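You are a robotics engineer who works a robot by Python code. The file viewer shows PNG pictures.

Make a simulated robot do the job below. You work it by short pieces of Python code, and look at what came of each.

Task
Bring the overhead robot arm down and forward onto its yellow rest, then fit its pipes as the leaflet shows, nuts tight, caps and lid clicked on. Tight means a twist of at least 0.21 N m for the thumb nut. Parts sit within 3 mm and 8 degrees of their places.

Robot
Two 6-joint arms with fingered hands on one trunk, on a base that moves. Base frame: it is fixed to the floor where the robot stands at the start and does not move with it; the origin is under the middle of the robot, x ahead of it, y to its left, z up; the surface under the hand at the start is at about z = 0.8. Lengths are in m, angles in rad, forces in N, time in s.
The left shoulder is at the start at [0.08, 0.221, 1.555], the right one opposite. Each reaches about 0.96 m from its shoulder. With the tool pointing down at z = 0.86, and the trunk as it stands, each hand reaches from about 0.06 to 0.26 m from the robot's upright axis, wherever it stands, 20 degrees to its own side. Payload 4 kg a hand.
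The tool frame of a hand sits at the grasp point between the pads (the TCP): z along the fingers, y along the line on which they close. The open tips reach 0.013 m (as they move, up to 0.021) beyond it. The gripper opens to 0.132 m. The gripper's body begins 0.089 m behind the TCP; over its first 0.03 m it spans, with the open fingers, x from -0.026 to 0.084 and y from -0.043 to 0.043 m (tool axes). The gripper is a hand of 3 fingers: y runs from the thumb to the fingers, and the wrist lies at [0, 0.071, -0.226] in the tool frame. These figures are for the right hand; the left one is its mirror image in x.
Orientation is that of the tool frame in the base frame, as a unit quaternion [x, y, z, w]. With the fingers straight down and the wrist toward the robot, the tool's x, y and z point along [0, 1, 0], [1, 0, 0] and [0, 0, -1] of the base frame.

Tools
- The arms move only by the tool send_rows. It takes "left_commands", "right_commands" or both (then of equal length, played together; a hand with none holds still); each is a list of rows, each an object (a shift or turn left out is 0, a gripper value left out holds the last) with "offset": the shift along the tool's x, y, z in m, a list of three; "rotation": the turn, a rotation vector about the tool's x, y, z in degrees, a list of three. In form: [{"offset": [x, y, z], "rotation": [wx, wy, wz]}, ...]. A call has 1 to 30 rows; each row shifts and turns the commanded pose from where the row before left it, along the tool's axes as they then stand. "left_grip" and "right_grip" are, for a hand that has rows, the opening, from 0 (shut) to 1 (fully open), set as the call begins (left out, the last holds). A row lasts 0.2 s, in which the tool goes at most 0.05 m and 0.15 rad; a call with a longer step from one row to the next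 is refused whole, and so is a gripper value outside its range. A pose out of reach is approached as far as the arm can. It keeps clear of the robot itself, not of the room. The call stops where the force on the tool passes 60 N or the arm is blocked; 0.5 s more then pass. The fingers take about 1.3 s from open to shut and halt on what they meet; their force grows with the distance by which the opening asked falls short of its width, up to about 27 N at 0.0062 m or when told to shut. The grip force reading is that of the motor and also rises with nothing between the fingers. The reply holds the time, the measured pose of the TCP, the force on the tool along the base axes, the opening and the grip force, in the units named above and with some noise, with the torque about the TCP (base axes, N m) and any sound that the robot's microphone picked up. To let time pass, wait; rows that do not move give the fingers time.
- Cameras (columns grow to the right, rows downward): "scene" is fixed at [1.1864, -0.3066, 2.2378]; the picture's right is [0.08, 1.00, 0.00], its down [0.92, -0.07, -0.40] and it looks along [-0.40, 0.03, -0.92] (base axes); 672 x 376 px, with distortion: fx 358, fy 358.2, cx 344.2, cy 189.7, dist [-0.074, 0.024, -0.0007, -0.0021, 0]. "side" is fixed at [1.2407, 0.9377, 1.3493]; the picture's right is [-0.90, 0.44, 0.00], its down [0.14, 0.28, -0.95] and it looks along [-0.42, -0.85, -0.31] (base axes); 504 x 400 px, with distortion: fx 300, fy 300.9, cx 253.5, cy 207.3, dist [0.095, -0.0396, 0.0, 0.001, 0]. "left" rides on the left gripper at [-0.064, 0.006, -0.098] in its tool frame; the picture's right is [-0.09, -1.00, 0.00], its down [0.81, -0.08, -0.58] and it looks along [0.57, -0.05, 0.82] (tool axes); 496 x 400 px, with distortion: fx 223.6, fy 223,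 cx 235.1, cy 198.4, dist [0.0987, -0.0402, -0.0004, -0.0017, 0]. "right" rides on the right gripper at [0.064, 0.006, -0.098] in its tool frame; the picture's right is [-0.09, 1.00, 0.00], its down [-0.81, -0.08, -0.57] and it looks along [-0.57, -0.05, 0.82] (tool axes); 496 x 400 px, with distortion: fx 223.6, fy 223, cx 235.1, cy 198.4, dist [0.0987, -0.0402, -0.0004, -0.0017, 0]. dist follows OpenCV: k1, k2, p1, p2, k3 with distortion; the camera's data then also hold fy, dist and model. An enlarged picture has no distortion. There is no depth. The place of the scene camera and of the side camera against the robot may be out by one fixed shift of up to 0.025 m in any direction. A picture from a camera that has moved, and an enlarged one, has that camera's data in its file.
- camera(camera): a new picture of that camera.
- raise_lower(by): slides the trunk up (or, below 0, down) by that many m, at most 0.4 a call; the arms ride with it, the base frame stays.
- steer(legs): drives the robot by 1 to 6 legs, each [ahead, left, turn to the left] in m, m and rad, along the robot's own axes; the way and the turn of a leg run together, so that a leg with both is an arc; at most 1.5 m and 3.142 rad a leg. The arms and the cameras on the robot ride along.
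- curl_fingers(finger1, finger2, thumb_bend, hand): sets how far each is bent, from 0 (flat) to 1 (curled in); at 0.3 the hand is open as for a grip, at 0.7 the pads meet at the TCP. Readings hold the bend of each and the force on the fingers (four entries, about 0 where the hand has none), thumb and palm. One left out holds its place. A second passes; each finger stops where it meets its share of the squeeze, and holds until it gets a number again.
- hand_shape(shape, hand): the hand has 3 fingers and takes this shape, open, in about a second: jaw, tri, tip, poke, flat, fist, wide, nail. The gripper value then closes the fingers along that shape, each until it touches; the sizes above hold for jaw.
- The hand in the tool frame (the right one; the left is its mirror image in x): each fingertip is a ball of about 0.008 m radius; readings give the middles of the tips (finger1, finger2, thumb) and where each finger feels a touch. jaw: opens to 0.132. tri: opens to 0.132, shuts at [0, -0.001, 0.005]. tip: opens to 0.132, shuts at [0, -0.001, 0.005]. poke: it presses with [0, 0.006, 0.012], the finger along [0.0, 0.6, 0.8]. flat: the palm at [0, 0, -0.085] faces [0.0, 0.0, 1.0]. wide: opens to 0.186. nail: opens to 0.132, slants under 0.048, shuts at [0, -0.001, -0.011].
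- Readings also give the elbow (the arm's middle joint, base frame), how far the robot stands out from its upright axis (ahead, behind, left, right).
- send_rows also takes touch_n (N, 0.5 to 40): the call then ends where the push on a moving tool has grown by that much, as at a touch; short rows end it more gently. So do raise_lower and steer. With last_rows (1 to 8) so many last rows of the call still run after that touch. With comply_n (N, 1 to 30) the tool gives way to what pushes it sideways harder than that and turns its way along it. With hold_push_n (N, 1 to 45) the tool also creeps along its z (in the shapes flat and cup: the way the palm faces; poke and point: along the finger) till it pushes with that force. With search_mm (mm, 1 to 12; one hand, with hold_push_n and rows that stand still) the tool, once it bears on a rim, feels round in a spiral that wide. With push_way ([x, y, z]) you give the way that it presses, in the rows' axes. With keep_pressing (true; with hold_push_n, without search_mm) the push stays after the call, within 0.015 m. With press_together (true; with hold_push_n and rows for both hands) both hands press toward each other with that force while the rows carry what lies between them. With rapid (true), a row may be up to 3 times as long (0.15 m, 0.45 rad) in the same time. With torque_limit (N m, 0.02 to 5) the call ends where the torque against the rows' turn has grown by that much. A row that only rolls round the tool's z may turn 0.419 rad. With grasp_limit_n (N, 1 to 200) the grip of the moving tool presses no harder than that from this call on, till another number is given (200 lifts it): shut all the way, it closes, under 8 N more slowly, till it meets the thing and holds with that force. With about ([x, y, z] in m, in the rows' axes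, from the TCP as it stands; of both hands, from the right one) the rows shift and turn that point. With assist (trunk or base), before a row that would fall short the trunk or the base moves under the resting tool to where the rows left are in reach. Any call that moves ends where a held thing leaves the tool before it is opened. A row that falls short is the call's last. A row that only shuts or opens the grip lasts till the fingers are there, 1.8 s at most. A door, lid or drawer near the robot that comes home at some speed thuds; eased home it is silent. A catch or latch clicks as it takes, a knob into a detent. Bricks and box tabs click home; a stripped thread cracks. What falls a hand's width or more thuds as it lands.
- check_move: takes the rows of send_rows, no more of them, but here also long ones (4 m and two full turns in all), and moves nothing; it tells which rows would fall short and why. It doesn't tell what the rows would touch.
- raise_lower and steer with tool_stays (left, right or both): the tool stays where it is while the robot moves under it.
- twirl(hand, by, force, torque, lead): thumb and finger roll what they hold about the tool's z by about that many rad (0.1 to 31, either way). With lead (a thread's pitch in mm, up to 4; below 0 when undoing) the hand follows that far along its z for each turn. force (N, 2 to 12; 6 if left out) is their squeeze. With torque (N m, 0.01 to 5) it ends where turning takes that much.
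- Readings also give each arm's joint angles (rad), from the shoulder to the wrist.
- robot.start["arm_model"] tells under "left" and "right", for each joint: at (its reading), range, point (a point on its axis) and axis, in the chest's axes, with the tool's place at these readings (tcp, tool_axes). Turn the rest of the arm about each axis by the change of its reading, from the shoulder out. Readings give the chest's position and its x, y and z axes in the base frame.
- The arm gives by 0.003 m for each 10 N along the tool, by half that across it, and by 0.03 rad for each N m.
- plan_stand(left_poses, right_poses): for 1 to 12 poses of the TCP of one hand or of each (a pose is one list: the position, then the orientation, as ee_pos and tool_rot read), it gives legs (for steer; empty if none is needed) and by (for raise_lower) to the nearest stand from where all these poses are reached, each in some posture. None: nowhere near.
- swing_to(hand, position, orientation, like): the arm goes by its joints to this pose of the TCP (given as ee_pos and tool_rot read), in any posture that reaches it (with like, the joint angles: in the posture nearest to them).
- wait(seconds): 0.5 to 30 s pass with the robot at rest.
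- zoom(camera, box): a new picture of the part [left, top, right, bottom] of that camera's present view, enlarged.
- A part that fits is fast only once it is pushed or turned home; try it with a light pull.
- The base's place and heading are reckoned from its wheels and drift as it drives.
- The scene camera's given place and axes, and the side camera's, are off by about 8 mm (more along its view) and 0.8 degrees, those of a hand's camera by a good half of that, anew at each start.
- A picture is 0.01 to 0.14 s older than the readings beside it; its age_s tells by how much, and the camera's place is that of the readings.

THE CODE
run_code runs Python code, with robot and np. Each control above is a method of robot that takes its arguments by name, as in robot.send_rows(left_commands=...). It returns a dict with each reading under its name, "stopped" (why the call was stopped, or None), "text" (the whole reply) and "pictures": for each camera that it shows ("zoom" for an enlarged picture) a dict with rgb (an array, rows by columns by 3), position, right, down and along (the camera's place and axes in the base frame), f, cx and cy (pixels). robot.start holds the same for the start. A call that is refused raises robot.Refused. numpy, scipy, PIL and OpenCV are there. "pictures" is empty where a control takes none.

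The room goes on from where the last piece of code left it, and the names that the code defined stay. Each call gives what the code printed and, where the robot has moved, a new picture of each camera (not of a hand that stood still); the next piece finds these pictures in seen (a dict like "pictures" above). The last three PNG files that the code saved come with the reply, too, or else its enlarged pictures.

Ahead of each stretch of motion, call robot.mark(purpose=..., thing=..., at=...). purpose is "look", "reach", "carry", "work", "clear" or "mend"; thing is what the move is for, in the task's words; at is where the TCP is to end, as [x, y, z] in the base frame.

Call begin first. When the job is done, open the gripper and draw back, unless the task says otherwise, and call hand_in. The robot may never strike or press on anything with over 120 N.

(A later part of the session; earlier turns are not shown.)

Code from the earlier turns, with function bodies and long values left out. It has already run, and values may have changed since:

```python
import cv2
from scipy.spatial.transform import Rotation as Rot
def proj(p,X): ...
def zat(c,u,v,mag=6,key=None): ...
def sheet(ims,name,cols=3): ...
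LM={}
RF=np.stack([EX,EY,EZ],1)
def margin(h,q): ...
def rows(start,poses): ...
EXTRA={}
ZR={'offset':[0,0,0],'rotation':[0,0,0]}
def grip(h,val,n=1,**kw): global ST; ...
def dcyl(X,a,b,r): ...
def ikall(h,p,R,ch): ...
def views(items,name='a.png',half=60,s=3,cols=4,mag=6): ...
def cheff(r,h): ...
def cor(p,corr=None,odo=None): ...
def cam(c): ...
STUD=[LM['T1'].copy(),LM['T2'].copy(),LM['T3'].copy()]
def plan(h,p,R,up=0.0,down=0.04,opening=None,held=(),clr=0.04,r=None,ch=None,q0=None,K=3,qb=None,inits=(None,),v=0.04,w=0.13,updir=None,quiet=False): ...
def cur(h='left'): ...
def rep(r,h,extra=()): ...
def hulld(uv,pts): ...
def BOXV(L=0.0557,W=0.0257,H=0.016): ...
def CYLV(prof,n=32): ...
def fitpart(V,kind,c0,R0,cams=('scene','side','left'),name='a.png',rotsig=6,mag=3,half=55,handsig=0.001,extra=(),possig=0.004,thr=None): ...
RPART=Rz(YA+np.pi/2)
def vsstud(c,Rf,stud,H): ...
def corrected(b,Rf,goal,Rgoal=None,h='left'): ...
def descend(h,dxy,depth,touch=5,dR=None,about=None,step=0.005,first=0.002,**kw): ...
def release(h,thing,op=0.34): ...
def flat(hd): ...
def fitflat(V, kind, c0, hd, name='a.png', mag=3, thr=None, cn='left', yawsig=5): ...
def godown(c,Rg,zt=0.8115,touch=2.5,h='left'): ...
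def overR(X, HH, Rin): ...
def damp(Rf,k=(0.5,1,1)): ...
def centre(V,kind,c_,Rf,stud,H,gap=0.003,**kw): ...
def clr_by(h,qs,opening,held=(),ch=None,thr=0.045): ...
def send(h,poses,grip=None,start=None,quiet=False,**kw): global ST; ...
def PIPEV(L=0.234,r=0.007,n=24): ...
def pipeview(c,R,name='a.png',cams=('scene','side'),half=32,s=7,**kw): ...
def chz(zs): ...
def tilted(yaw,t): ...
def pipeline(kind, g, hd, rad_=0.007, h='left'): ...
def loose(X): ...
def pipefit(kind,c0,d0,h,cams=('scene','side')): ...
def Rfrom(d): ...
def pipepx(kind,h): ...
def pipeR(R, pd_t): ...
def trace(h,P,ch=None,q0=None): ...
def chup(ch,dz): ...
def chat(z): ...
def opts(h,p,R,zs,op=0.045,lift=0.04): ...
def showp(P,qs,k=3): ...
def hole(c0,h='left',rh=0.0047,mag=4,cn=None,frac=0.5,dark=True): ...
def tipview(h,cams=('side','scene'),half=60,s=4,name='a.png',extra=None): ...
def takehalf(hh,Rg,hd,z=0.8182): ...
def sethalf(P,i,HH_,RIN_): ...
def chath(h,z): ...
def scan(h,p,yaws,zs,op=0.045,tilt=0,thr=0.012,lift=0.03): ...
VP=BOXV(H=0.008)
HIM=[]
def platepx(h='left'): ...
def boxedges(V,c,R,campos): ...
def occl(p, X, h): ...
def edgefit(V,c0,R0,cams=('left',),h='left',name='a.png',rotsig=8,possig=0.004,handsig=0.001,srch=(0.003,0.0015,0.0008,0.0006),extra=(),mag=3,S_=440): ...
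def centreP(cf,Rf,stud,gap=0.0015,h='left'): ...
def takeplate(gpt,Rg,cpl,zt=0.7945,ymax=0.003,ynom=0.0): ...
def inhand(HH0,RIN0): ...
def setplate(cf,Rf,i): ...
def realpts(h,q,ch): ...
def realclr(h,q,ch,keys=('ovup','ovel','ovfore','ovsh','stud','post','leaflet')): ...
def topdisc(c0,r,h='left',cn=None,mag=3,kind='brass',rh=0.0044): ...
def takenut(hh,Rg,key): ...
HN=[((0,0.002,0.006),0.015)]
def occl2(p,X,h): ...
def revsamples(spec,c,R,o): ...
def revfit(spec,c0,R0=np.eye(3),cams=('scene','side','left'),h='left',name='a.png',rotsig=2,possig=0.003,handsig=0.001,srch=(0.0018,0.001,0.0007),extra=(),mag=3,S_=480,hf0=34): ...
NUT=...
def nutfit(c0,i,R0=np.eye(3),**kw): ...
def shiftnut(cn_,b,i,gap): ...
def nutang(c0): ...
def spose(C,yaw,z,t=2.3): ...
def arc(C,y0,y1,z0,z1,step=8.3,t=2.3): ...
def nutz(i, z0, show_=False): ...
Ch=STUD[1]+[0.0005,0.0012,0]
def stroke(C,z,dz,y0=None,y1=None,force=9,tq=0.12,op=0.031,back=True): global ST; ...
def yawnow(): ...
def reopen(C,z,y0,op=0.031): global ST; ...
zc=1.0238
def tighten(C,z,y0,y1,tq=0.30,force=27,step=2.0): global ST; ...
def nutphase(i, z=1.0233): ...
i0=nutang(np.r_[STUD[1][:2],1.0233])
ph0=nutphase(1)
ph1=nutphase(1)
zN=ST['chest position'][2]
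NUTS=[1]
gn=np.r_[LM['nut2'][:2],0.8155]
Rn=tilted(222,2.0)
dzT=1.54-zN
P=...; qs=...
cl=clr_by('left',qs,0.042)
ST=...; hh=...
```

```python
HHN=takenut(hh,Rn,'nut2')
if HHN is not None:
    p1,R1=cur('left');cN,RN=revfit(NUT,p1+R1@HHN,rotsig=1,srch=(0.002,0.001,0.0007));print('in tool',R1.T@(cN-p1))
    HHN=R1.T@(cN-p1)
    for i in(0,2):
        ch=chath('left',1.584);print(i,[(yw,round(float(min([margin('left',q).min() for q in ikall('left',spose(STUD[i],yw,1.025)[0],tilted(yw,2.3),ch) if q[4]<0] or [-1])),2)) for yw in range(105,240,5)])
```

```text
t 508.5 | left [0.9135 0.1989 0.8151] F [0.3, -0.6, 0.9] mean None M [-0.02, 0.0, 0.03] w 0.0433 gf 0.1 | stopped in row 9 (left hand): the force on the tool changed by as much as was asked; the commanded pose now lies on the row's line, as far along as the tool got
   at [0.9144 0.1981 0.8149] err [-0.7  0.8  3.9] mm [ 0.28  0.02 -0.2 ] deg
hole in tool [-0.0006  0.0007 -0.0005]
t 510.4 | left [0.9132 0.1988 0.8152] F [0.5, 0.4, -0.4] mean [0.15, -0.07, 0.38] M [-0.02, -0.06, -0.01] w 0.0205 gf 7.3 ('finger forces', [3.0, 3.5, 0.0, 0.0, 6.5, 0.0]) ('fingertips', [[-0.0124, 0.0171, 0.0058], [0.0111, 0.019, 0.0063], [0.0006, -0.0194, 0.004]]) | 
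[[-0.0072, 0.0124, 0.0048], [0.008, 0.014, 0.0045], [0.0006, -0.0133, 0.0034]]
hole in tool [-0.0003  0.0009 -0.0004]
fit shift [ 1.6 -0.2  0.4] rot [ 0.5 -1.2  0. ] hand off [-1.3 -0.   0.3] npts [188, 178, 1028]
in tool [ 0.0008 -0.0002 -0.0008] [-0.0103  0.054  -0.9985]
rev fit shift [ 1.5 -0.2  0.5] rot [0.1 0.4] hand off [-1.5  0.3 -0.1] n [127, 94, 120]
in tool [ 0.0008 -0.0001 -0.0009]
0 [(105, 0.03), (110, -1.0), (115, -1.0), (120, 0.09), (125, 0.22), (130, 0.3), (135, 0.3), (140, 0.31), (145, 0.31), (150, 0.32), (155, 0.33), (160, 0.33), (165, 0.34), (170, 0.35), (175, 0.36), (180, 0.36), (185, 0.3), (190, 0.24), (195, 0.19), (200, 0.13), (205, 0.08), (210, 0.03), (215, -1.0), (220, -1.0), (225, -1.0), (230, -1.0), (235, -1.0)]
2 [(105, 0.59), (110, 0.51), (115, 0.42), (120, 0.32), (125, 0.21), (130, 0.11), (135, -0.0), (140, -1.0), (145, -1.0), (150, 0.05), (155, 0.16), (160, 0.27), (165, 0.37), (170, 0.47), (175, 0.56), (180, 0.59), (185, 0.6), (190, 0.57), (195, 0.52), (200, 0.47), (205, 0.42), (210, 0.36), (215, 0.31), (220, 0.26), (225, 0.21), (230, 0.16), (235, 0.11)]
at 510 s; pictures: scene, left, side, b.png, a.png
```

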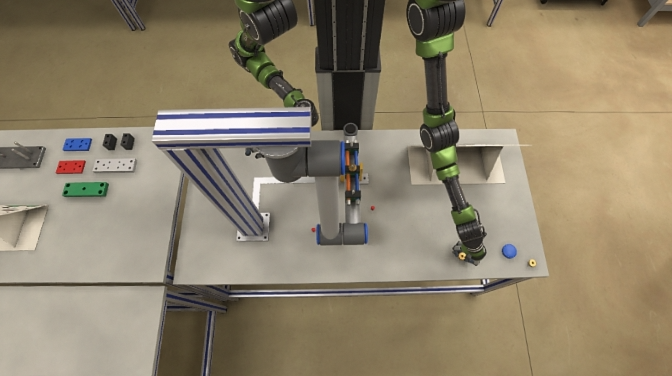

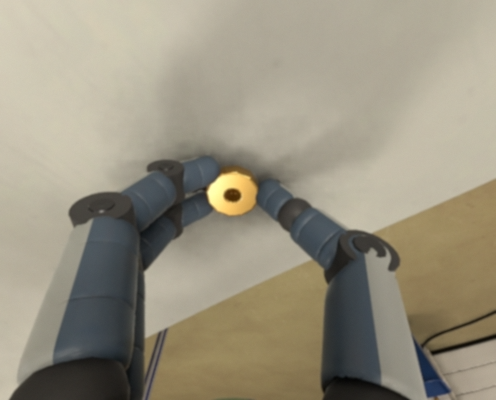

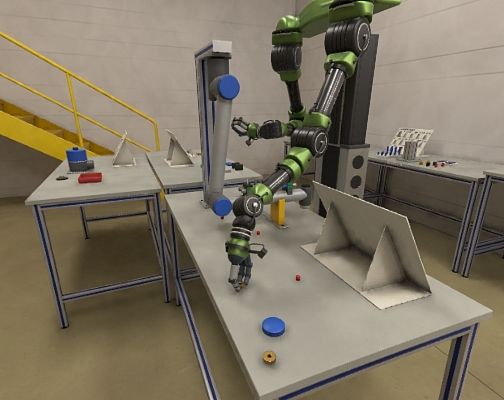

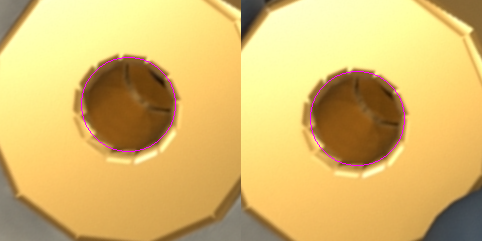

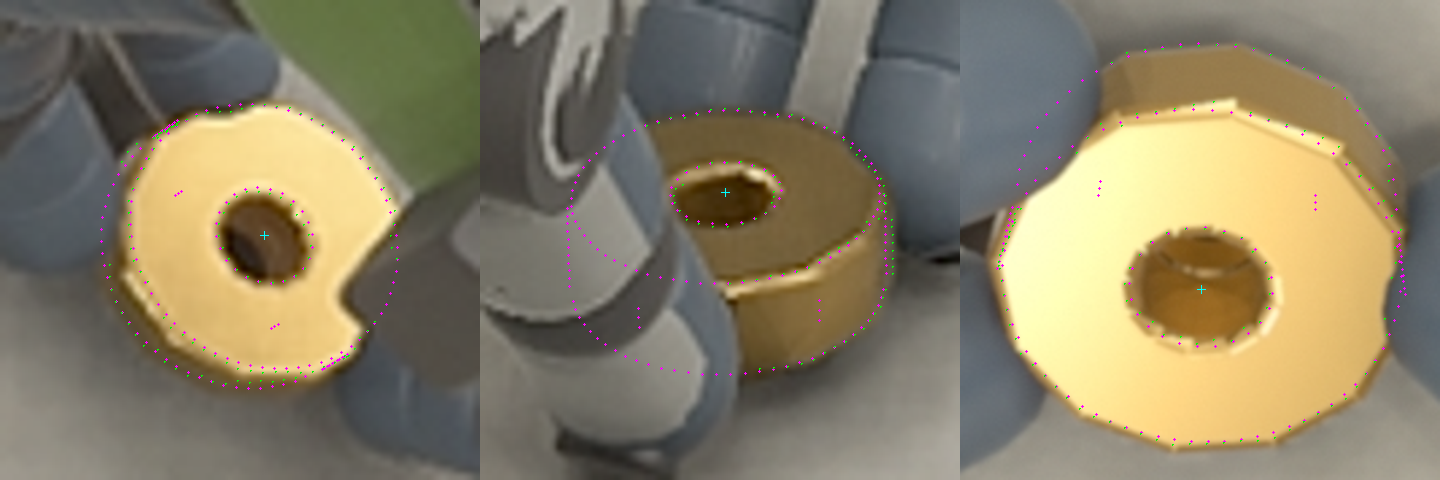

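```python
HHN=np.array([0.0,0.0006,-0.0007])
def carrynut(i,yaw,qb,K=3,up=0.0):
    Rs=tilted(yaw,2.3);pt=STUD[i]+[0,0,0.014+0.005]-Rs@HHN
    P,qs=plan('left',pt,Rs,up=up,down=0.012,opening=0.021,held=HN,clr=0.04,qb=qb,v=0.042,w=0.12,K=K)
    cl=clr_by('left',qs,0.021,HN);print(cl);showp(P,qs,2);return P,cl,min(margin('left',q).min() for q in qs)
robot.mark(purpose='carry',thing='thumb nut',at=np.r_[STUD[0][:2],1.028].round(3).tolist())
ST=robot.raise_lower(by=round(1.584-ST['chest position'][2],3));rep(ST,'left',('finger forces',))
P,cl,mg=carrynut(0,195,np.array([-1.45,-0.4,2.2,-0.75,-1.8,-1.6]))
if ST['left_width']>0.018 and all(v[0]>0.02 or k=='stud' for k,v in cl.items()) and mg>0.03:
    send('left',P);print(ST['left_finger forces'],ST.get('left_touch'))
    p1,R1=cur('left');cn_,Rn_,b=nutfit(p1+R1@HHN,0);print('kin',(RF.T@(p1+R1@HHN-STUD[0])*1000).round(1))
```

```text
t 511.8 | left [0.9139 0.1991 0.8591] F [-0.7, 0.1, -0.3] mean None M [-0.02, -0.01, -0.01] w 0.0205 gf 7.3 ('finger forces', [2.9, 3.5, 0.1, 0.0, 6.4, 0.0]) | 
rows 18 len 0.661 free (0.011, 40, 'held', 'stud') all (-0.001, 17, 'held', 'stud') margin [0.46 0.73 0.16 2.16 0.08 0.57] |j6|min 0.67 qend [-1.4  -0.38  2.24 -0.69 -1.9  -1.64] zmax 1.097
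{'table': (0.043, 0, 'held'), 'stud': (-0.001, 17, 'held'), 'stack': (0.023, 17, 'held'), 'pipes': (0.041, 17, 'held')}
   [0.905 0.184 0.865] [ 0.35  0.35  0.89 -0.46 -0.67 -2.44] tilt 2 yaw -139
   [0.861 0.127 0.898] [ 0.23  0.14  1.28 -0.48 -0.9  -2.43] tilt 4 yaw -140
   [0.813 0.075 0.935] [ 0.1  -0.02  1.58 -0.5  -1.08 -2.41] tilt 6 yaw -141
   [0.765 0.021 0.971] [-0.06 -0.15  1.81 -0.54 -1.25 -2.36] tilt 7 yaw -144
   [ 0.718 -0.029  1.012] [-0.25 -0.26  2.02 -0.57 -1.4  -2.3 ] tilt 6 yaw -147
   [ 0.669 -0.073  1.059] [-0.46 -0.35  2.24 -0.6  -1.54 -2.23] tilt 3 yaw -151
   [ 0.614 -0.119  1.094] [-0.73 -0.42  2.39 -0.63 -1.68 -2.1 ] tilt 2 yaw -156
   [ 0.555 -0.172  1.09 ] [-1.06 -0.41  2.38 -0.66 -1.81 -1.89] tilt 3 yaw -161
   [ 0.492 -0.215  1.069] [-1.4  -0.37  2.29 -0.7  -1.92 -1.68] tilt 2 yaw -166
   [ 0.491 -0.215  1.053] [-1.4  -0.38  2.24 -0.69 -1.9  -1.64] tilt 2 yaw -165
t 515.8 | left [ 0.4897 -0.2159  1.0523] F [-0.1, 0.3, -0.4] mean None M [0.0, 0.0, -0.01] w 0.0203 gf 10.3 | 
   at [ 0.4899 -0.2159  1.0527] err [-0.9 -0.8 -0.7] mm [ 0.01 -0.37  0.04] deg
[4.3, 5.3, 0.0, 0.0, 8.7, 0.1] [[-0.0086, 0.0123, 0.0048], [0.0073, 0.0147, 0.0052], [0.0001, -0.0131, 0.0045]]
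rev fit shift [-0.1 -0.5  0.1] rot [0.4 0.2] hand off [-0.2  0.7  0. ] n [90, 104, 113]
bottom of nut vs tip (F) mm [-1.  -1.3  4.3] axis [ 0.004 -0.007  1.   ]
kin [-0.9 -0.9 18.3]
at 516 s; pictures: scene, right, left, side, a.png
```

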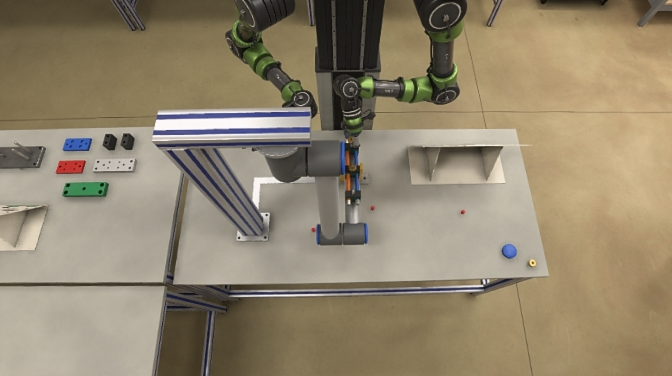

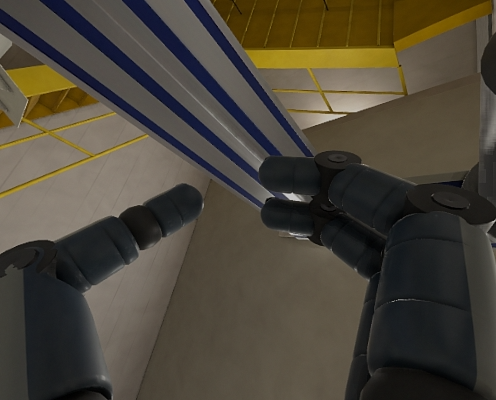

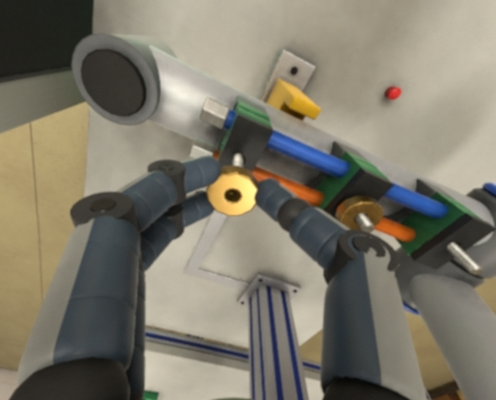

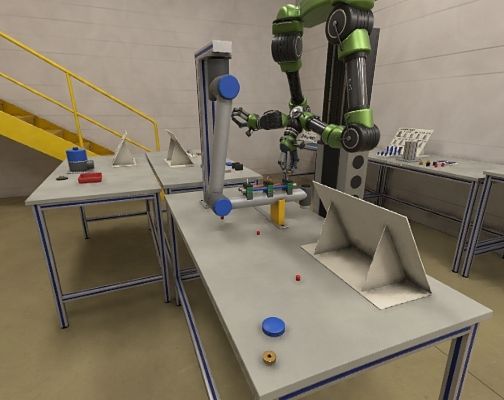

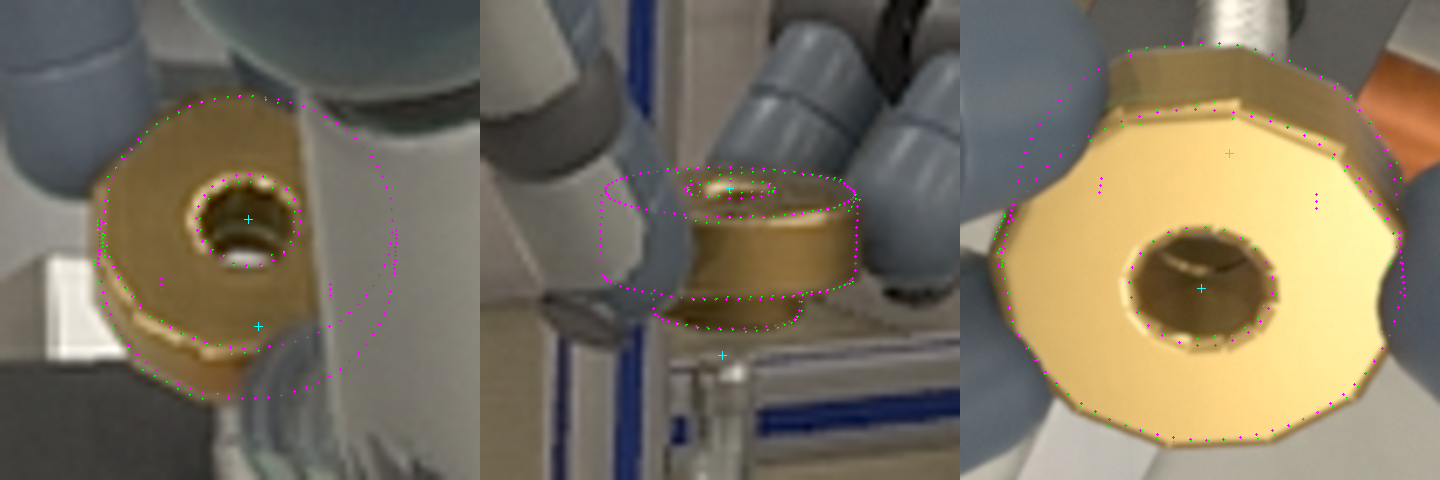

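```python
def dropnut(cn_,b,i):
    cn_,Rn_,b=shiftnut(cn_,b,i,0.002);e=b-STUD[i]
    if np.linalg.norm(e[:2])>0.0014:print('not centred');return cn_,b
    z0=cur('left')[0][2];descend('left',-e*0.8,e[2]+0.0235,touch=3,first=0.001,step=0.0028)
    p1,R1=cur('left');print(ST['left_finger forces'],ST.get('left_touch'));cn_,Rn_,b=nutfit(cn_-e*[1,1,0]-[0,0,z0-p1[2]],i,name='b.png')
    print('gap to plate mm',(b[2]-1.009)*1000,'nut top',nutz(i,cn_[2]),'tcp',p1)
    cH,_=revfit(NUT[:4],cn_,cams=('left',),rotsig=0.3,possig=0.002,name='c.png');print('by hand camera',cH-STUD[i],R1.T@(cH-p1))
    return cn_,b
cn_,b=dropnut(cn_,b,0)
```

```text
t 516.5 | left [ 0.4907 -0.2138  1.0499] F [0.1, -1.2, -1.3] mean None M [-0.01, 0.02, 0.0] w 0.0203 gf 10.0 | 
   at [ 0.4901 -0.2141  1.0504] err [-0.8  0.4  0.1] mm [ 0.03  0.04 -0.08] deg
rev fit shift [-0.2 -1.5 -1. ] rot [ 0.  -0.4] hand off [0.1 1.7 0.1] n [96, 100, 109]
bottom of nut vs tip (F) mm [-0.9 -1.2  1.1] axis [-0.007 -0.001  1.   ]
not centred
at 517 s; pictures: scene, side, a.png
```

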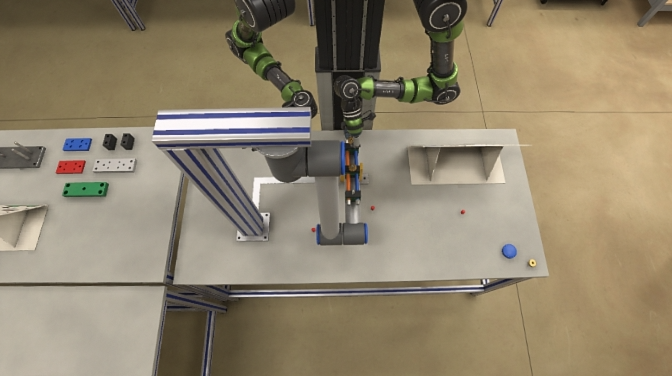

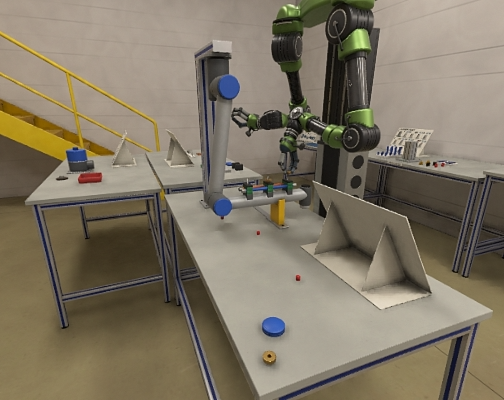

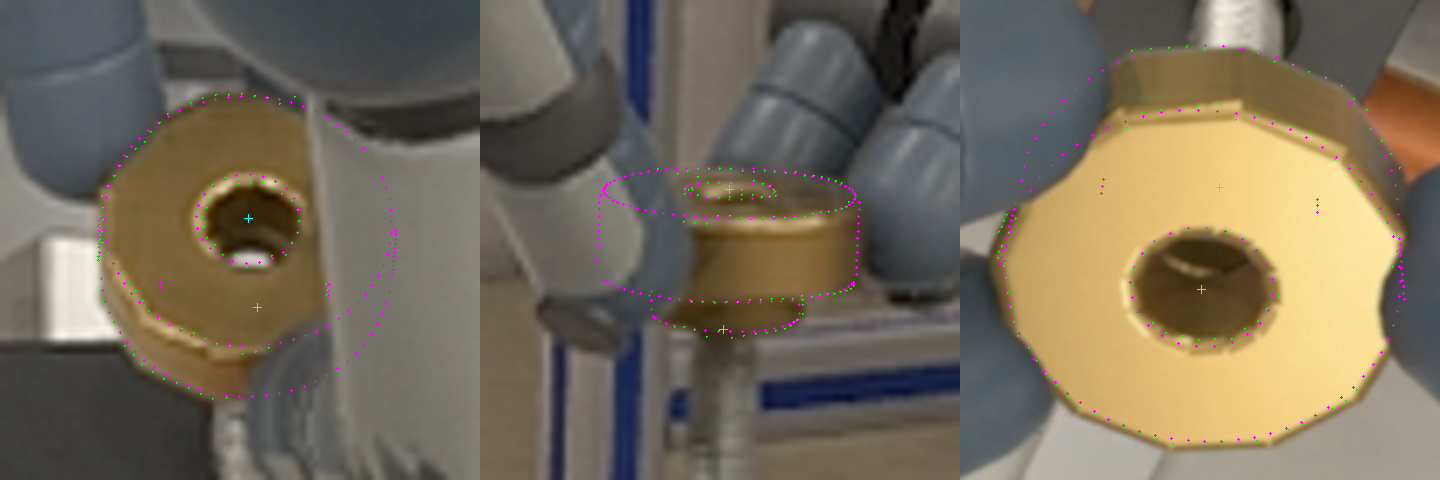

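```python
def slidenut(cn_,e,i):
    z0=cur('left')[0][2];descend('left',-e,e[2]+0.0235,touch=3.5,first=0.0008,step=0.0028)
    p1,R1=cur('left');print(ST['left_finger forces'],ST.get('left_touch'));cn_,Rn_,b=nutfit(cn_-e*[1,1,0]-[0,0,z0-p1[2]],i,name='b.png')
    print('gap to plate mm',(b[2]-1.009)*1000,'nut top',nutz(i,cn_[2]),'tcp',p1)
    cH,_=revfit(NUT[:4],cn_,cams=('left',),rotsig=0.3,possig=0.002,name='c.png');print('by hand camera',cH-STUD[i],R1.T@(cH-p1))
    return cn_,b,cH
cn_,b,cH=slidenut(cn_,np.array([-0.001,-0.0009,0.0011]),0)
```

```text
t 519.5 | left [ 0.4907 -0.2143  1.0277] F [-0.6, 1.9, 1.5] mean None M [-0.01, 0.02, 0.0] w 0.0201 gf 10.0 | stopped in row 11 (left hand): the force on the tool changed by as much as was asked; the commanded pose now lies on the row's line, as far along as the tool got
   at [ 0.4918 -0.2139  1.0277] err [ 0.7 -0.6  1.9] mm [-0.07  0.04  0.  ] deg
   went down 22.7 mm
[5.4, 5.4, 0.0, 0.0, 8.9, 0.0] [[-0.0076, 0.0119, 0.0052], [0.007, 0.014, 0.0051], [0.0003, -0.013, 0.0042]]
rev fit shift [ 0.1 -0.2  0.5] rot [0.6 0.8] hand off [0.6 1.6 0.4] n [93, 97, 105]
bottom of nut vs tip (F) mm [ -0.1  -0.3 -21.2] axis [ 0.014 -0.01   1.   ]
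gap to plate mm 4.93154392673012 nut top 1.0284293949700725 tcp [ 0.4918 -0.2139  1.0277]
rev fit shift [0.2 2.4 1.4] rot [-0. -0.] hand off [0. 0. 0.] n [105]
by hand camera [ 0.0003  0.0019 -0.0058] [-0.0009  0.0012 -0.0016]
at 520 s; pictures: scene, left, side, b.png, c.png
```

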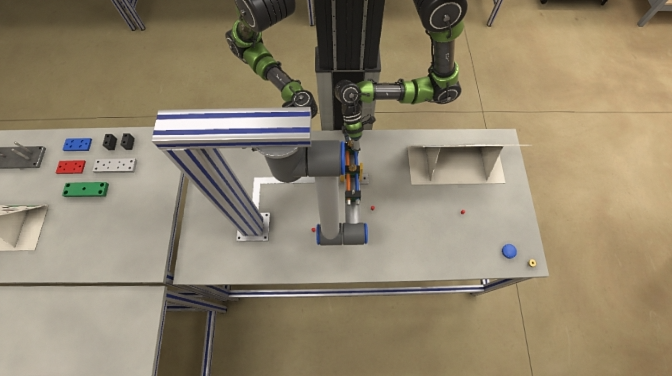

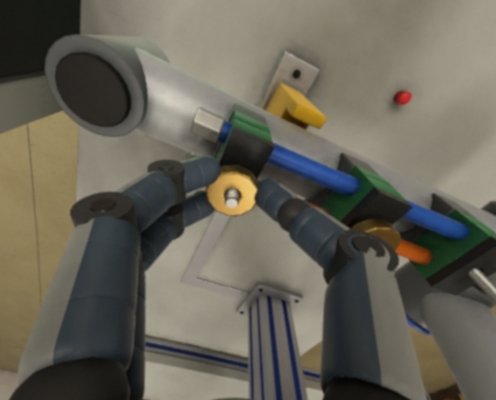

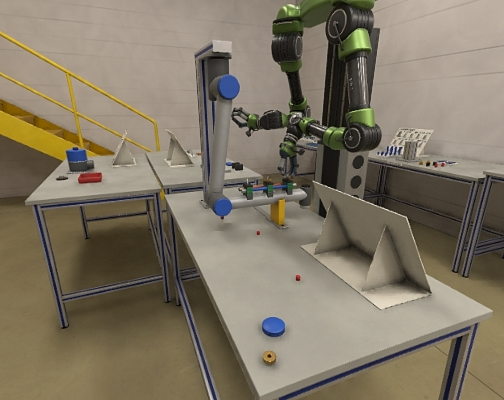

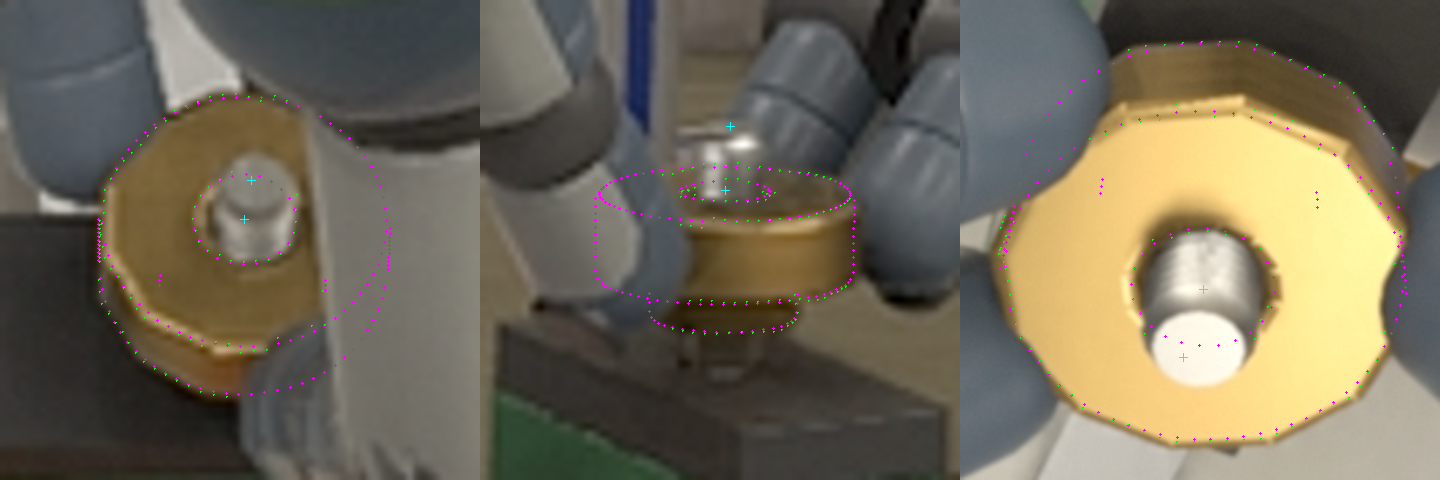

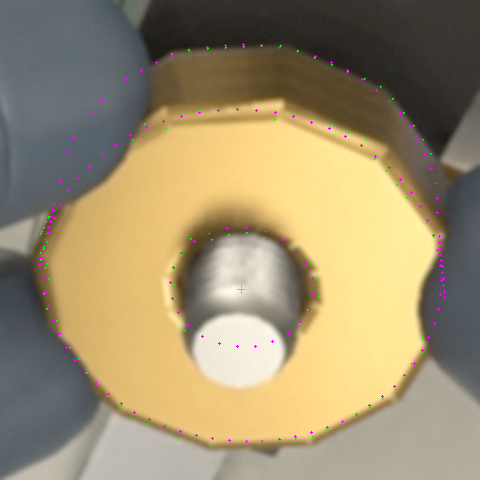

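```python
Ch=STUD[0]+[0.0006,0.0013,0];zc=1.0282;YH,YL=197.,124.
Pa=[spose(Ch,YH,zc)]+arc(Ch,YH,YL,zc,zc);qs=trace('left',Pa);mg=np.array([margin('left',q) for q in qs]).min(0);cl=clr_by('left',qs,0.03,thr=0.04);print(mg.round(2),np.abs(np.diff(qs,axis=0)).max(0).round(2),cl)
robot.mark(purpose='work',thing='thumb nut',at=np.r_[STUD[0][:2],1.0235].round(3).tolist())
if mg.min()>0.08 and all(v[0]>0.02 or v[2]=='finger' for v in cl.values()):
    ok=stroke(Ch,zc,0.00025,y0=yawnow(),back=False);zc-=0.00025
    if not ST['stopped']:
        reopen(Ch,zc,YH);print('   nut top',round(nutz(0,zc),4))
        for k in range(3):
            ok=stroke(Ch,zc,0.00025);zc-=0.00025
            if not ok:break
        print('   nut top',round(nutz(0,zc),4),zc)
views([('side',np.r_[STUD[0][:2],1.014]),('scene',np.r_[STUD[0][:2],1.01])],half=50,s=7)
```

```text
[0.47 0.58 0.28 2.19 0.16 0.18] [0.05 0.02 0.02 0.12 0.1  0.2 ] {'stud': (0.011, 9, 'finger'), 'stack': (0.005, 9, 'finger'), 'pipes': (0.021, 8, 'finger')}
t522.0 err [-0.   0.3  0.5] yaw 124 z 1.0283 F [-1.0, -2.0, -1.1] M [0.0, 0.05, 0.04] w 0.0201 ff [4.1, 6.5, 0.0, 0.0, 8.4]  
t 525.9 | left [ 0.4917 -0.2146  1.0282] F [0.3, -0.5, -0.9] mean None M [0.01, 0.03, 0.0] w 0.0301 gf 0.1 | 
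   nut top 1.028
t528.7 err [-0.3  1.7 -0.6] yaw 124 z 1.0273 F [-1.5, -1.7, -0.4] M [-0.06, 0.03, 0.04] w 0.0218 ff [3.9, 4.8, 0.1, 0.1, 8.8]  
t534.7 err [ 0.  -0.5  0.3] yaw 124 z 1.0272 F [-0.1, -1.7, 0.3] M [-0.03, 0.0, 0.04] w 0.0209 ff [2.9, 6.0, 0.0, 0.0, 8.6]  
t540.7 err [-0.2  1.  -0.4] yaw 124 z 1.0279 F [0.9, -3.6, 1.0] M [-0.02, 0.0, 0.03] w 0.0203 ff [2.6, 4.6, 0.0, 0.0, 9.7]  
   nut top 1.0273 1.0271999999999997
at 544 s; pictures: scene, left, side, a.png
```

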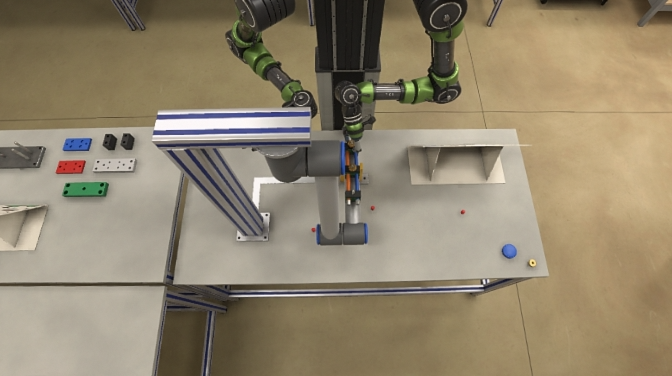

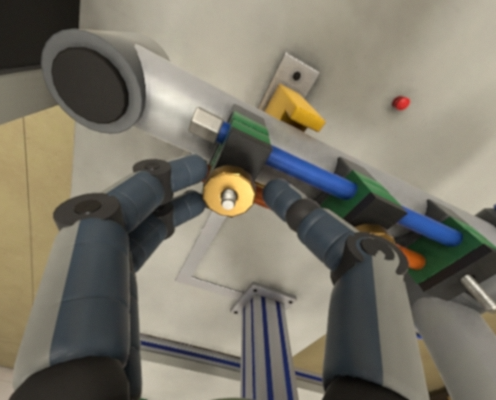

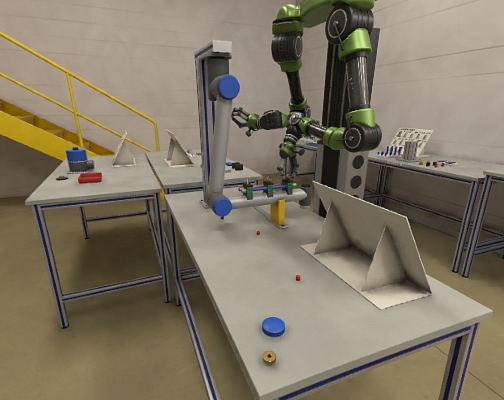

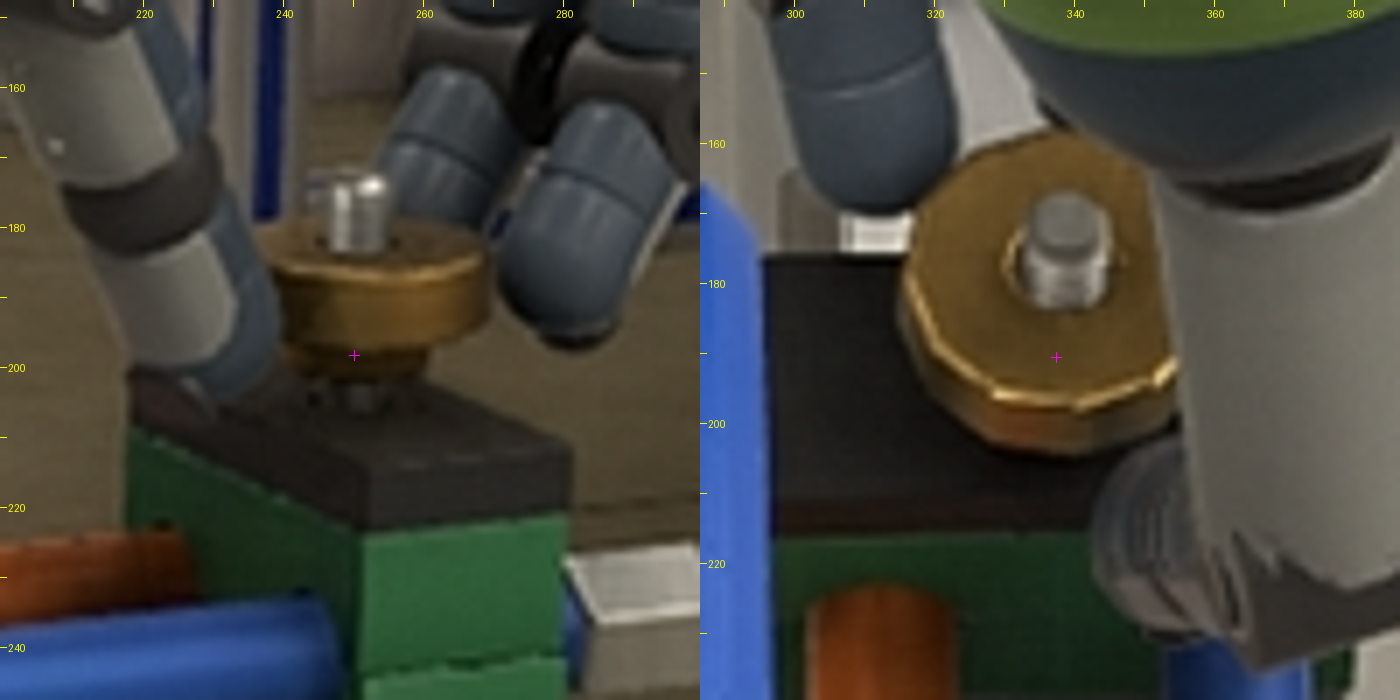

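```python
def rundown(i,Ch,zc,nmax,dz0,zmin=1.0245):
    for k in range(nmax):
        dz=dz0 if zc>zmin+0.0001 else 0
        ok=stroke(Ch,zc,dz,op=0.033,force=9 if zc>zmin+0.0006 else 12);zc-=dz
        if k%4==3 or not ok:print('   nut top',round(nutz(i,zc-0.0005),4))
        if not ok:break
    return zc,ok
zc,ok=rundown(0,Ch,zc,19,0.00025)
views([('side',np.r_[STUD[0][:2],1.014]),('scene',np.r_[STUD[0][:2],1.01])],half=50,s=7)
```

```text
t547.1 err [-0.7 -0.4  0.7] yaw 124 z 1.0270 F [0.6, -3.9, -0.5] M [-0.04, -0.01, 0.04] w 0.0204 ff [3.1, 5.9, 0.0, 0.0, 10.2]  
t554.7 err [-1.7 -0.9 -0.2] yaw 124 z 1.0277 F [0.8, -3.4, -0.1] M [-0.01, -0.02, 0.05] w 0.0212 ff [2.2, 4.3, 0.0, 0.1, 10.0]  
t561.5 err [-0.1 -0.8 -2.4] yaw 124 z 1.0281 F [1.4, -1.5, -0.2] M [0.03, -0.05, -0.01] w 0.0205 ff [3.5, 5.7, 0.0, 0.0, 8.7]  
t567.9 err [ 0.5 -1.8 -0. ] yaw 124 z 1.0261 F [3.9, -1.2, -0.2] M [0.0, -0.03, 0.03] w 0.0194 ff [3.6, 5.2, 0.0, 0.1, 11.7]  
   nut top 1.026
t575.4 err [-0.9 -0.4  1.3] yaw 124 z 1.0250 F [0.6, -2.0, -0.1] M [-0.02, 0.02, -0.01] w 0.0211 ff [3.7, 5.7, 0.0, 0.1, 9.2]  
t581.8 err [-0.3  1.3 -1.7] yaw 124 z 1.0260 F [1.1, -3.1, -0.1] M [-0.02, -0.03, 0.03] w 0.0194 ff [3.0, 4.9, 0.0, 0.1, 10.7]  
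t588.0 err [-0.5 -1.3 -1.9] yaw 124 z 1.0264 F [1.6, -5.0, 0.2] M [-0.05, -0.01, 0.04] w 0.0183 ff [2.8, 6.9, 0.0, 0.0, 11.0]  
t595.2 err [ 0.2 -0.4 -0.3] yaw 124 z 1.0252 F [2.7, -1.7, 0.0] M [-0.01, -0.01, 0.09] w 0.0215 ff [2.8, 4.1, 0.1, 0.0, 9.3]  
   nut top 1.0253
t601.6 err [-0.5  0.   0.2] yaw 124 z 1.0246 F [2.7, -2.5, 0.2] M [-0.02, 0.0, 0.01] w 0.0205 ff [3.0, 5.4, 0.0, 0.0, 9.1]  
t608.3 err [-1.6 -0.1 -0.2] yaw 124 z 1.0248 F [3.2, -4.6, -0.4] M [0.02, -0.02, 0.06] w 0.0193 ff [3.7, 5.4, 0.1, 0.1, 14.3]  
t616.1 err [ 0.6  0.2 -0.4] yaw 124 z 1.0248 F [3.7, -5.1, -0.5] M [-0.03, -0.03, 0.06] w 0.0204 ff [4.4, 7.1, 0.0, 0.0, 14.1]  
t623.6 err [-0.  -2.6 -1.3] yaw 124 z 1.0248 F [6.7, -3.7, -0.2] M [0.03, -0.03, 0.05] w 0.0191 ff [4.5, 4.7, 0.0, 0.0, 15.1]  
   nut top 1.0246
t631.1 err [-0.5 -0.1  0.4] yaw 124 z 1.0234 F [0.3, -3.3, -0.5] M [-0.03, -0.01, 0.04] w 0.0204 ff [4.7, 6.7, 0.1, 0.1, 12.1]  
t638.1 err [ 0.4 -0.4  1.3] yaw 124 z 1.0241 F [4.3, -2.9, 0.3] M [-0.01, -0.04, 0.02] w 0.0196 ff [4.5, 5.0, 0.1, 0.0, 14.0]  
t645.5 err [ 1.3 -0.5  0.2] yaw 124 z 1.0253 F [-0.1, -4.7, 0.1] M [-0.01, -0.01, 0.05] w 0.0218 ff [4.6, 7.2, 0.0, 0.0, 12.2]  
t653.1 err [-0.8 -0.1  0.3] yaw 124 z 1.0252 F [1.4, -2.0, 0.3] M [0.03, 0.01, 0.05] w 0.0221 ff [3.9, 5.4, 0.0, 0.0, 11.3]  
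   nut top 1.0237
t659.4 err [-0.4 -0.7 -1.2] yaw 124 z 1.0235 F [1.5, -2.8, 0.2] M [0.0, 0.02, 0.06] w 0.0219 ff [4.6, 6.5, 0.1, 0.0, 12.5]  
t666.1 err [0.8 0.2 1.3] yaw 141 z 1.0228 F [0.6, 1.9, 0.2] M [-0.02, 0.03, 0.05] w 0.0216 ff [4.5, 7.3, 0.1, 0.0, 11.6] stopped in row 9 (left hand): the torque grew by the amount asked; the commanded pose is now the measured one 
   nut top 1.0227
at 666 s; pictures: scene, left, side, a.png
```

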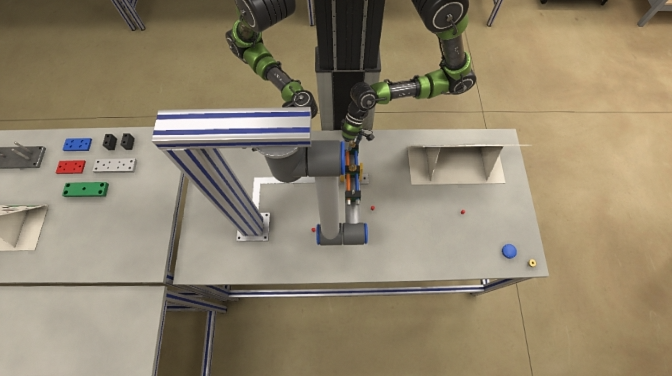

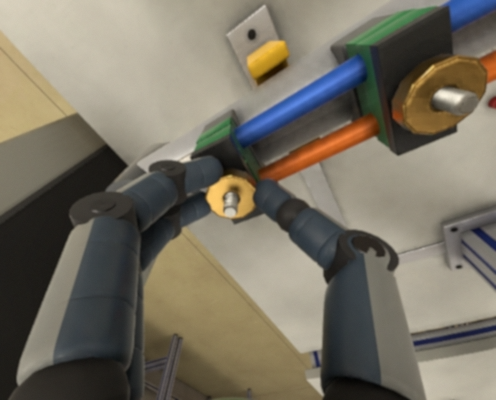

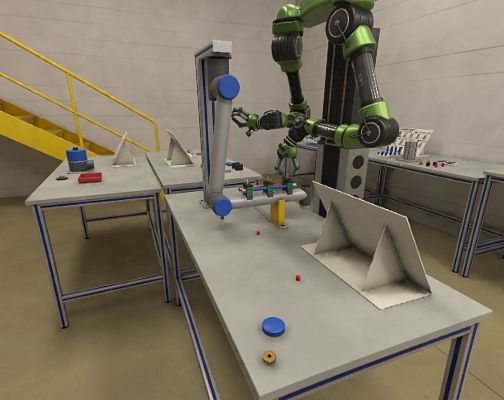

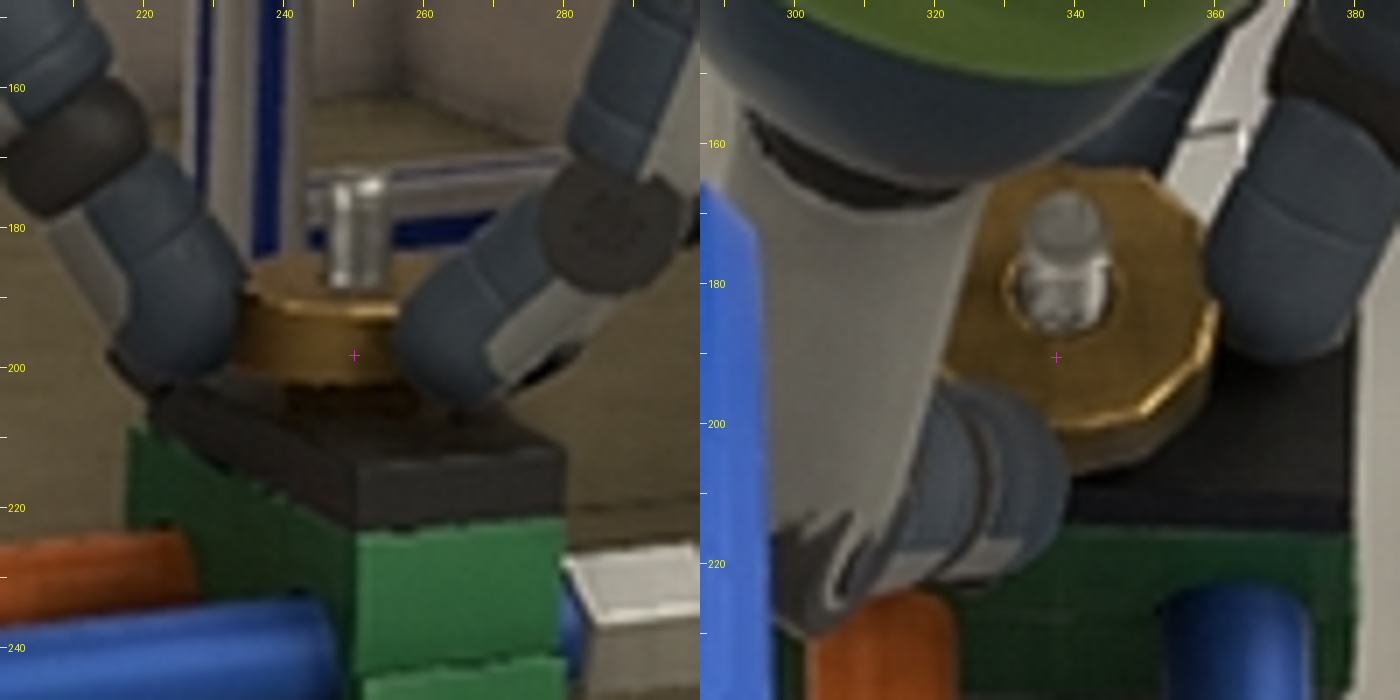

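```python
zc=1.0245
reopen(Ch,zc,192,op=0.036)
def platepose(i,name='a.png',h='left',cams=('scene','side','left')):
    c,R=edgefit(VP,np.r_[STUD[i][:2],1.009],RPART,cams=cams,h=h,rotsig=4,possig=0.001,srch=(0.0025,0.0015,0.0008),S_=520,name=name)
    print('plate',i,'off (F) mm',(RF.T@(c-np.r_[STUD[i][:2],1.009])*1000).round(1),'turn',np.degrees(Rot.from_matrix(R@RPART.T).as_rotvec()).round(1));return c,R
platepose(0)
views([('side',np.r_[STUD[0][:2],1.014]),('scene',np.r_[STUD[0][:2],1.01])],half=50,s=7,name='b.png')
```

```text
t 669.0 | left [ 0.4908 -0.2156  1.0246] F [0.1, -0.2, 0.2] mean None M [-0.01, 0.02, -0.03] w 0.037 gf 0.0 | 
edge fit shift [-0.2  0.8  0.3] rot [ 0. -1. -3.] hand off [-0.8 -0.5 -0.8] n [98, 135, 141]
plate 0 off (F) mm [-0.2  0.8  0.3] turn [ 0. -1. -3.]
at 669 s; pictures: scene, left, side, a.png, b.png
```

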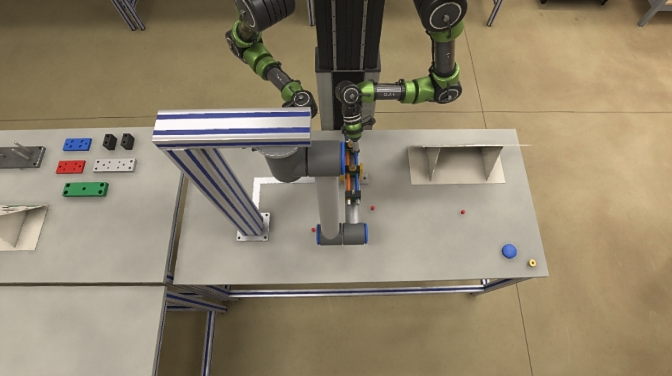

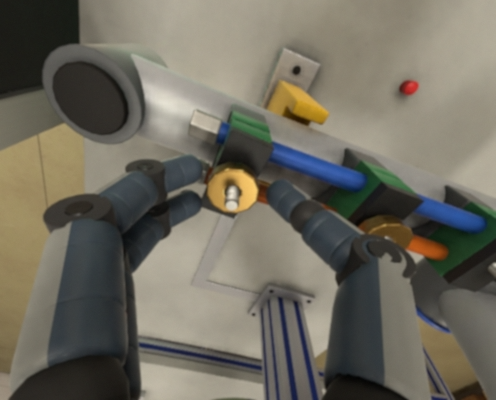

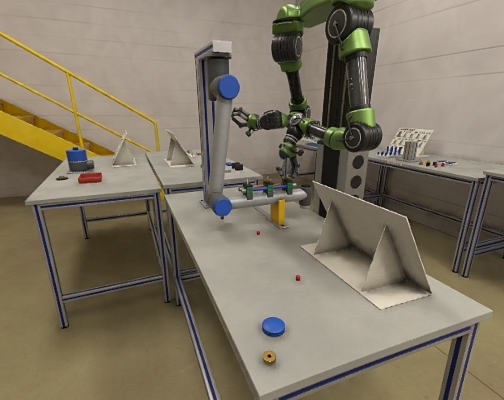

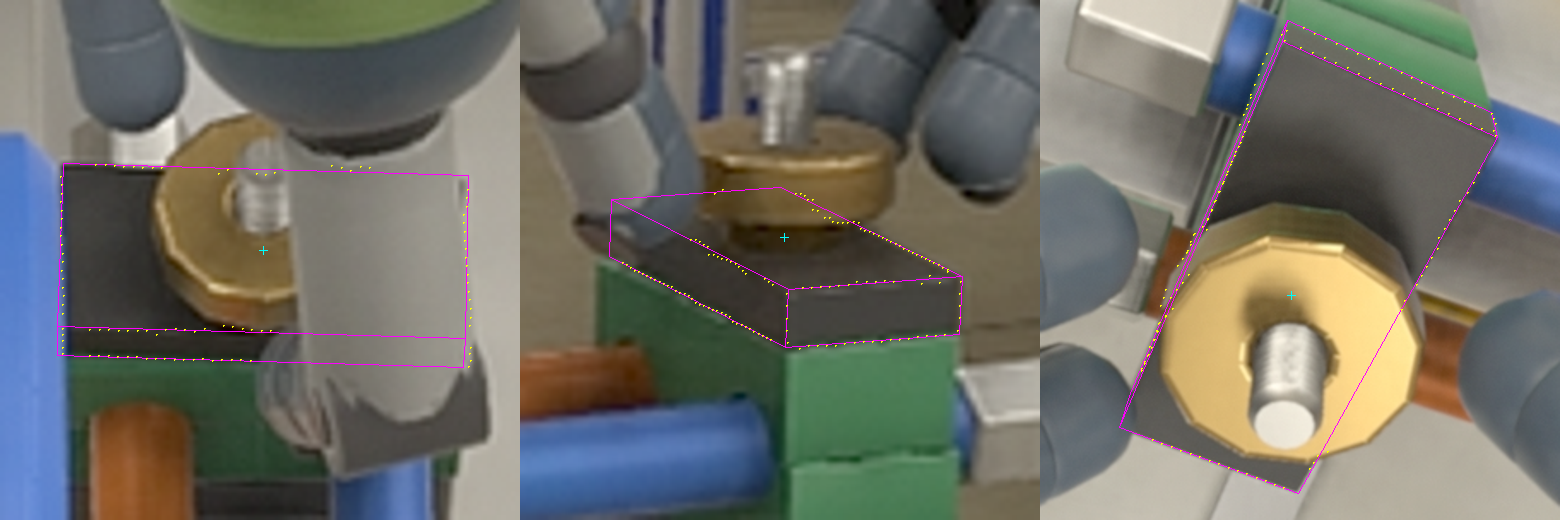

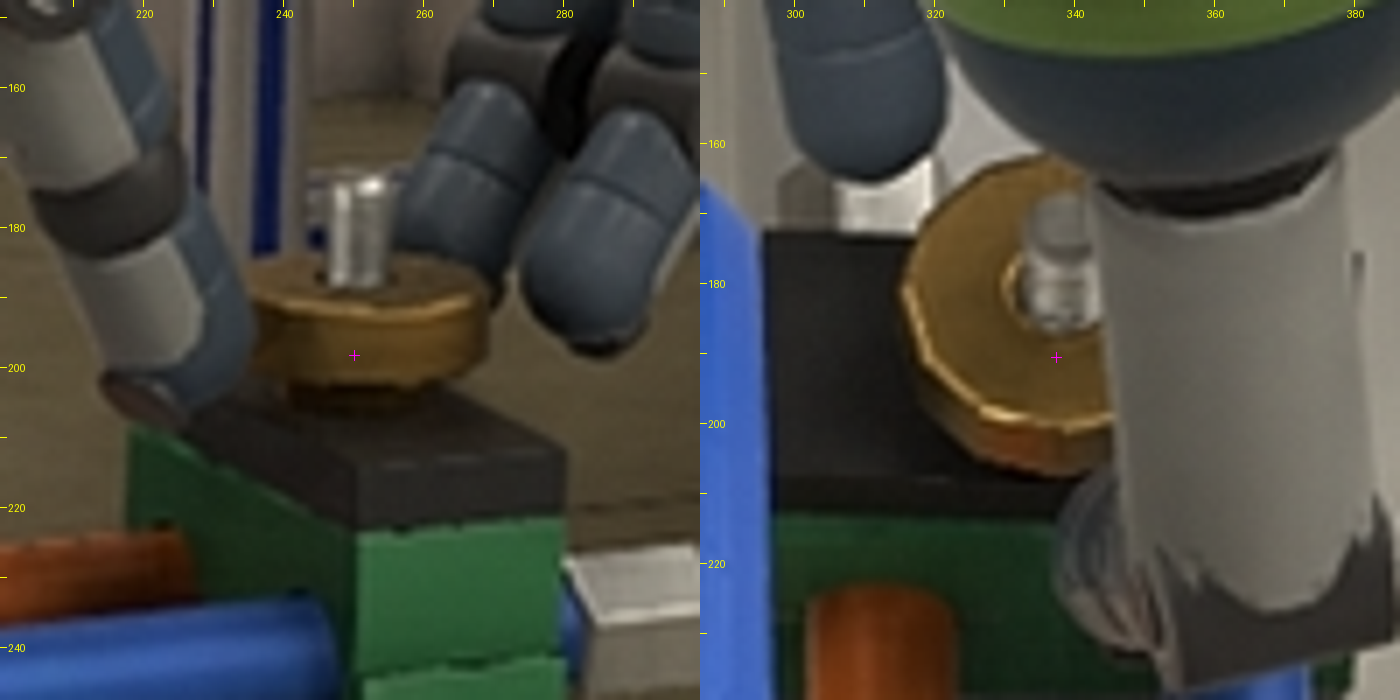

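```python
ph0=nutphase(0,1.0228)
tighten(Ch,zc,192,156)
print('phase',ph0,nutphase(0,1.0228));platepose(0)
```

```text
rev fit shift [-1.2  0.1  1.1] rot [-0.1 -0. ] hand off [0. 0. 0.] n [96]
t 676.1 | left [ 0.4919 -0.2156  1.0239] F [0.4, -1.9, -0.7] mean None M [-0.01, -0.03, 0.25] w 0.02 gf 27.3 ('finger forces', [13.2, 18.7, 0.1, 0.0, 26.7, 0.1]) ('fingertips', [[-0.0114, 0.0159, 0.0044], [0.0121, 0.0165, 0.0051], [-0.0006, -0.0176, 0.0031]]) | stopped in row 17 (left hand): the torque grew by the amount asked; the commanded pose is now the measured one
yaw 165.0
rev fit shift [-0.4  0.   0.8] rot [-0.1  0. ] hand off [0. 0. 0.] n [71]
phase 25.5 0.5
edge fit shift [-0.4  0.1 -0.1] rot [ 0.5 -0.7 -3.9] hand off [-0.4 -0.5 -0.8] n [88, 142, 85]
plate 0 off (F) mm [-0.4  0.1 -0.1] turn [ 0.5 -0.7 -3.9]
at 676 s; pictures: scene, left, side, c.png, a.png
```

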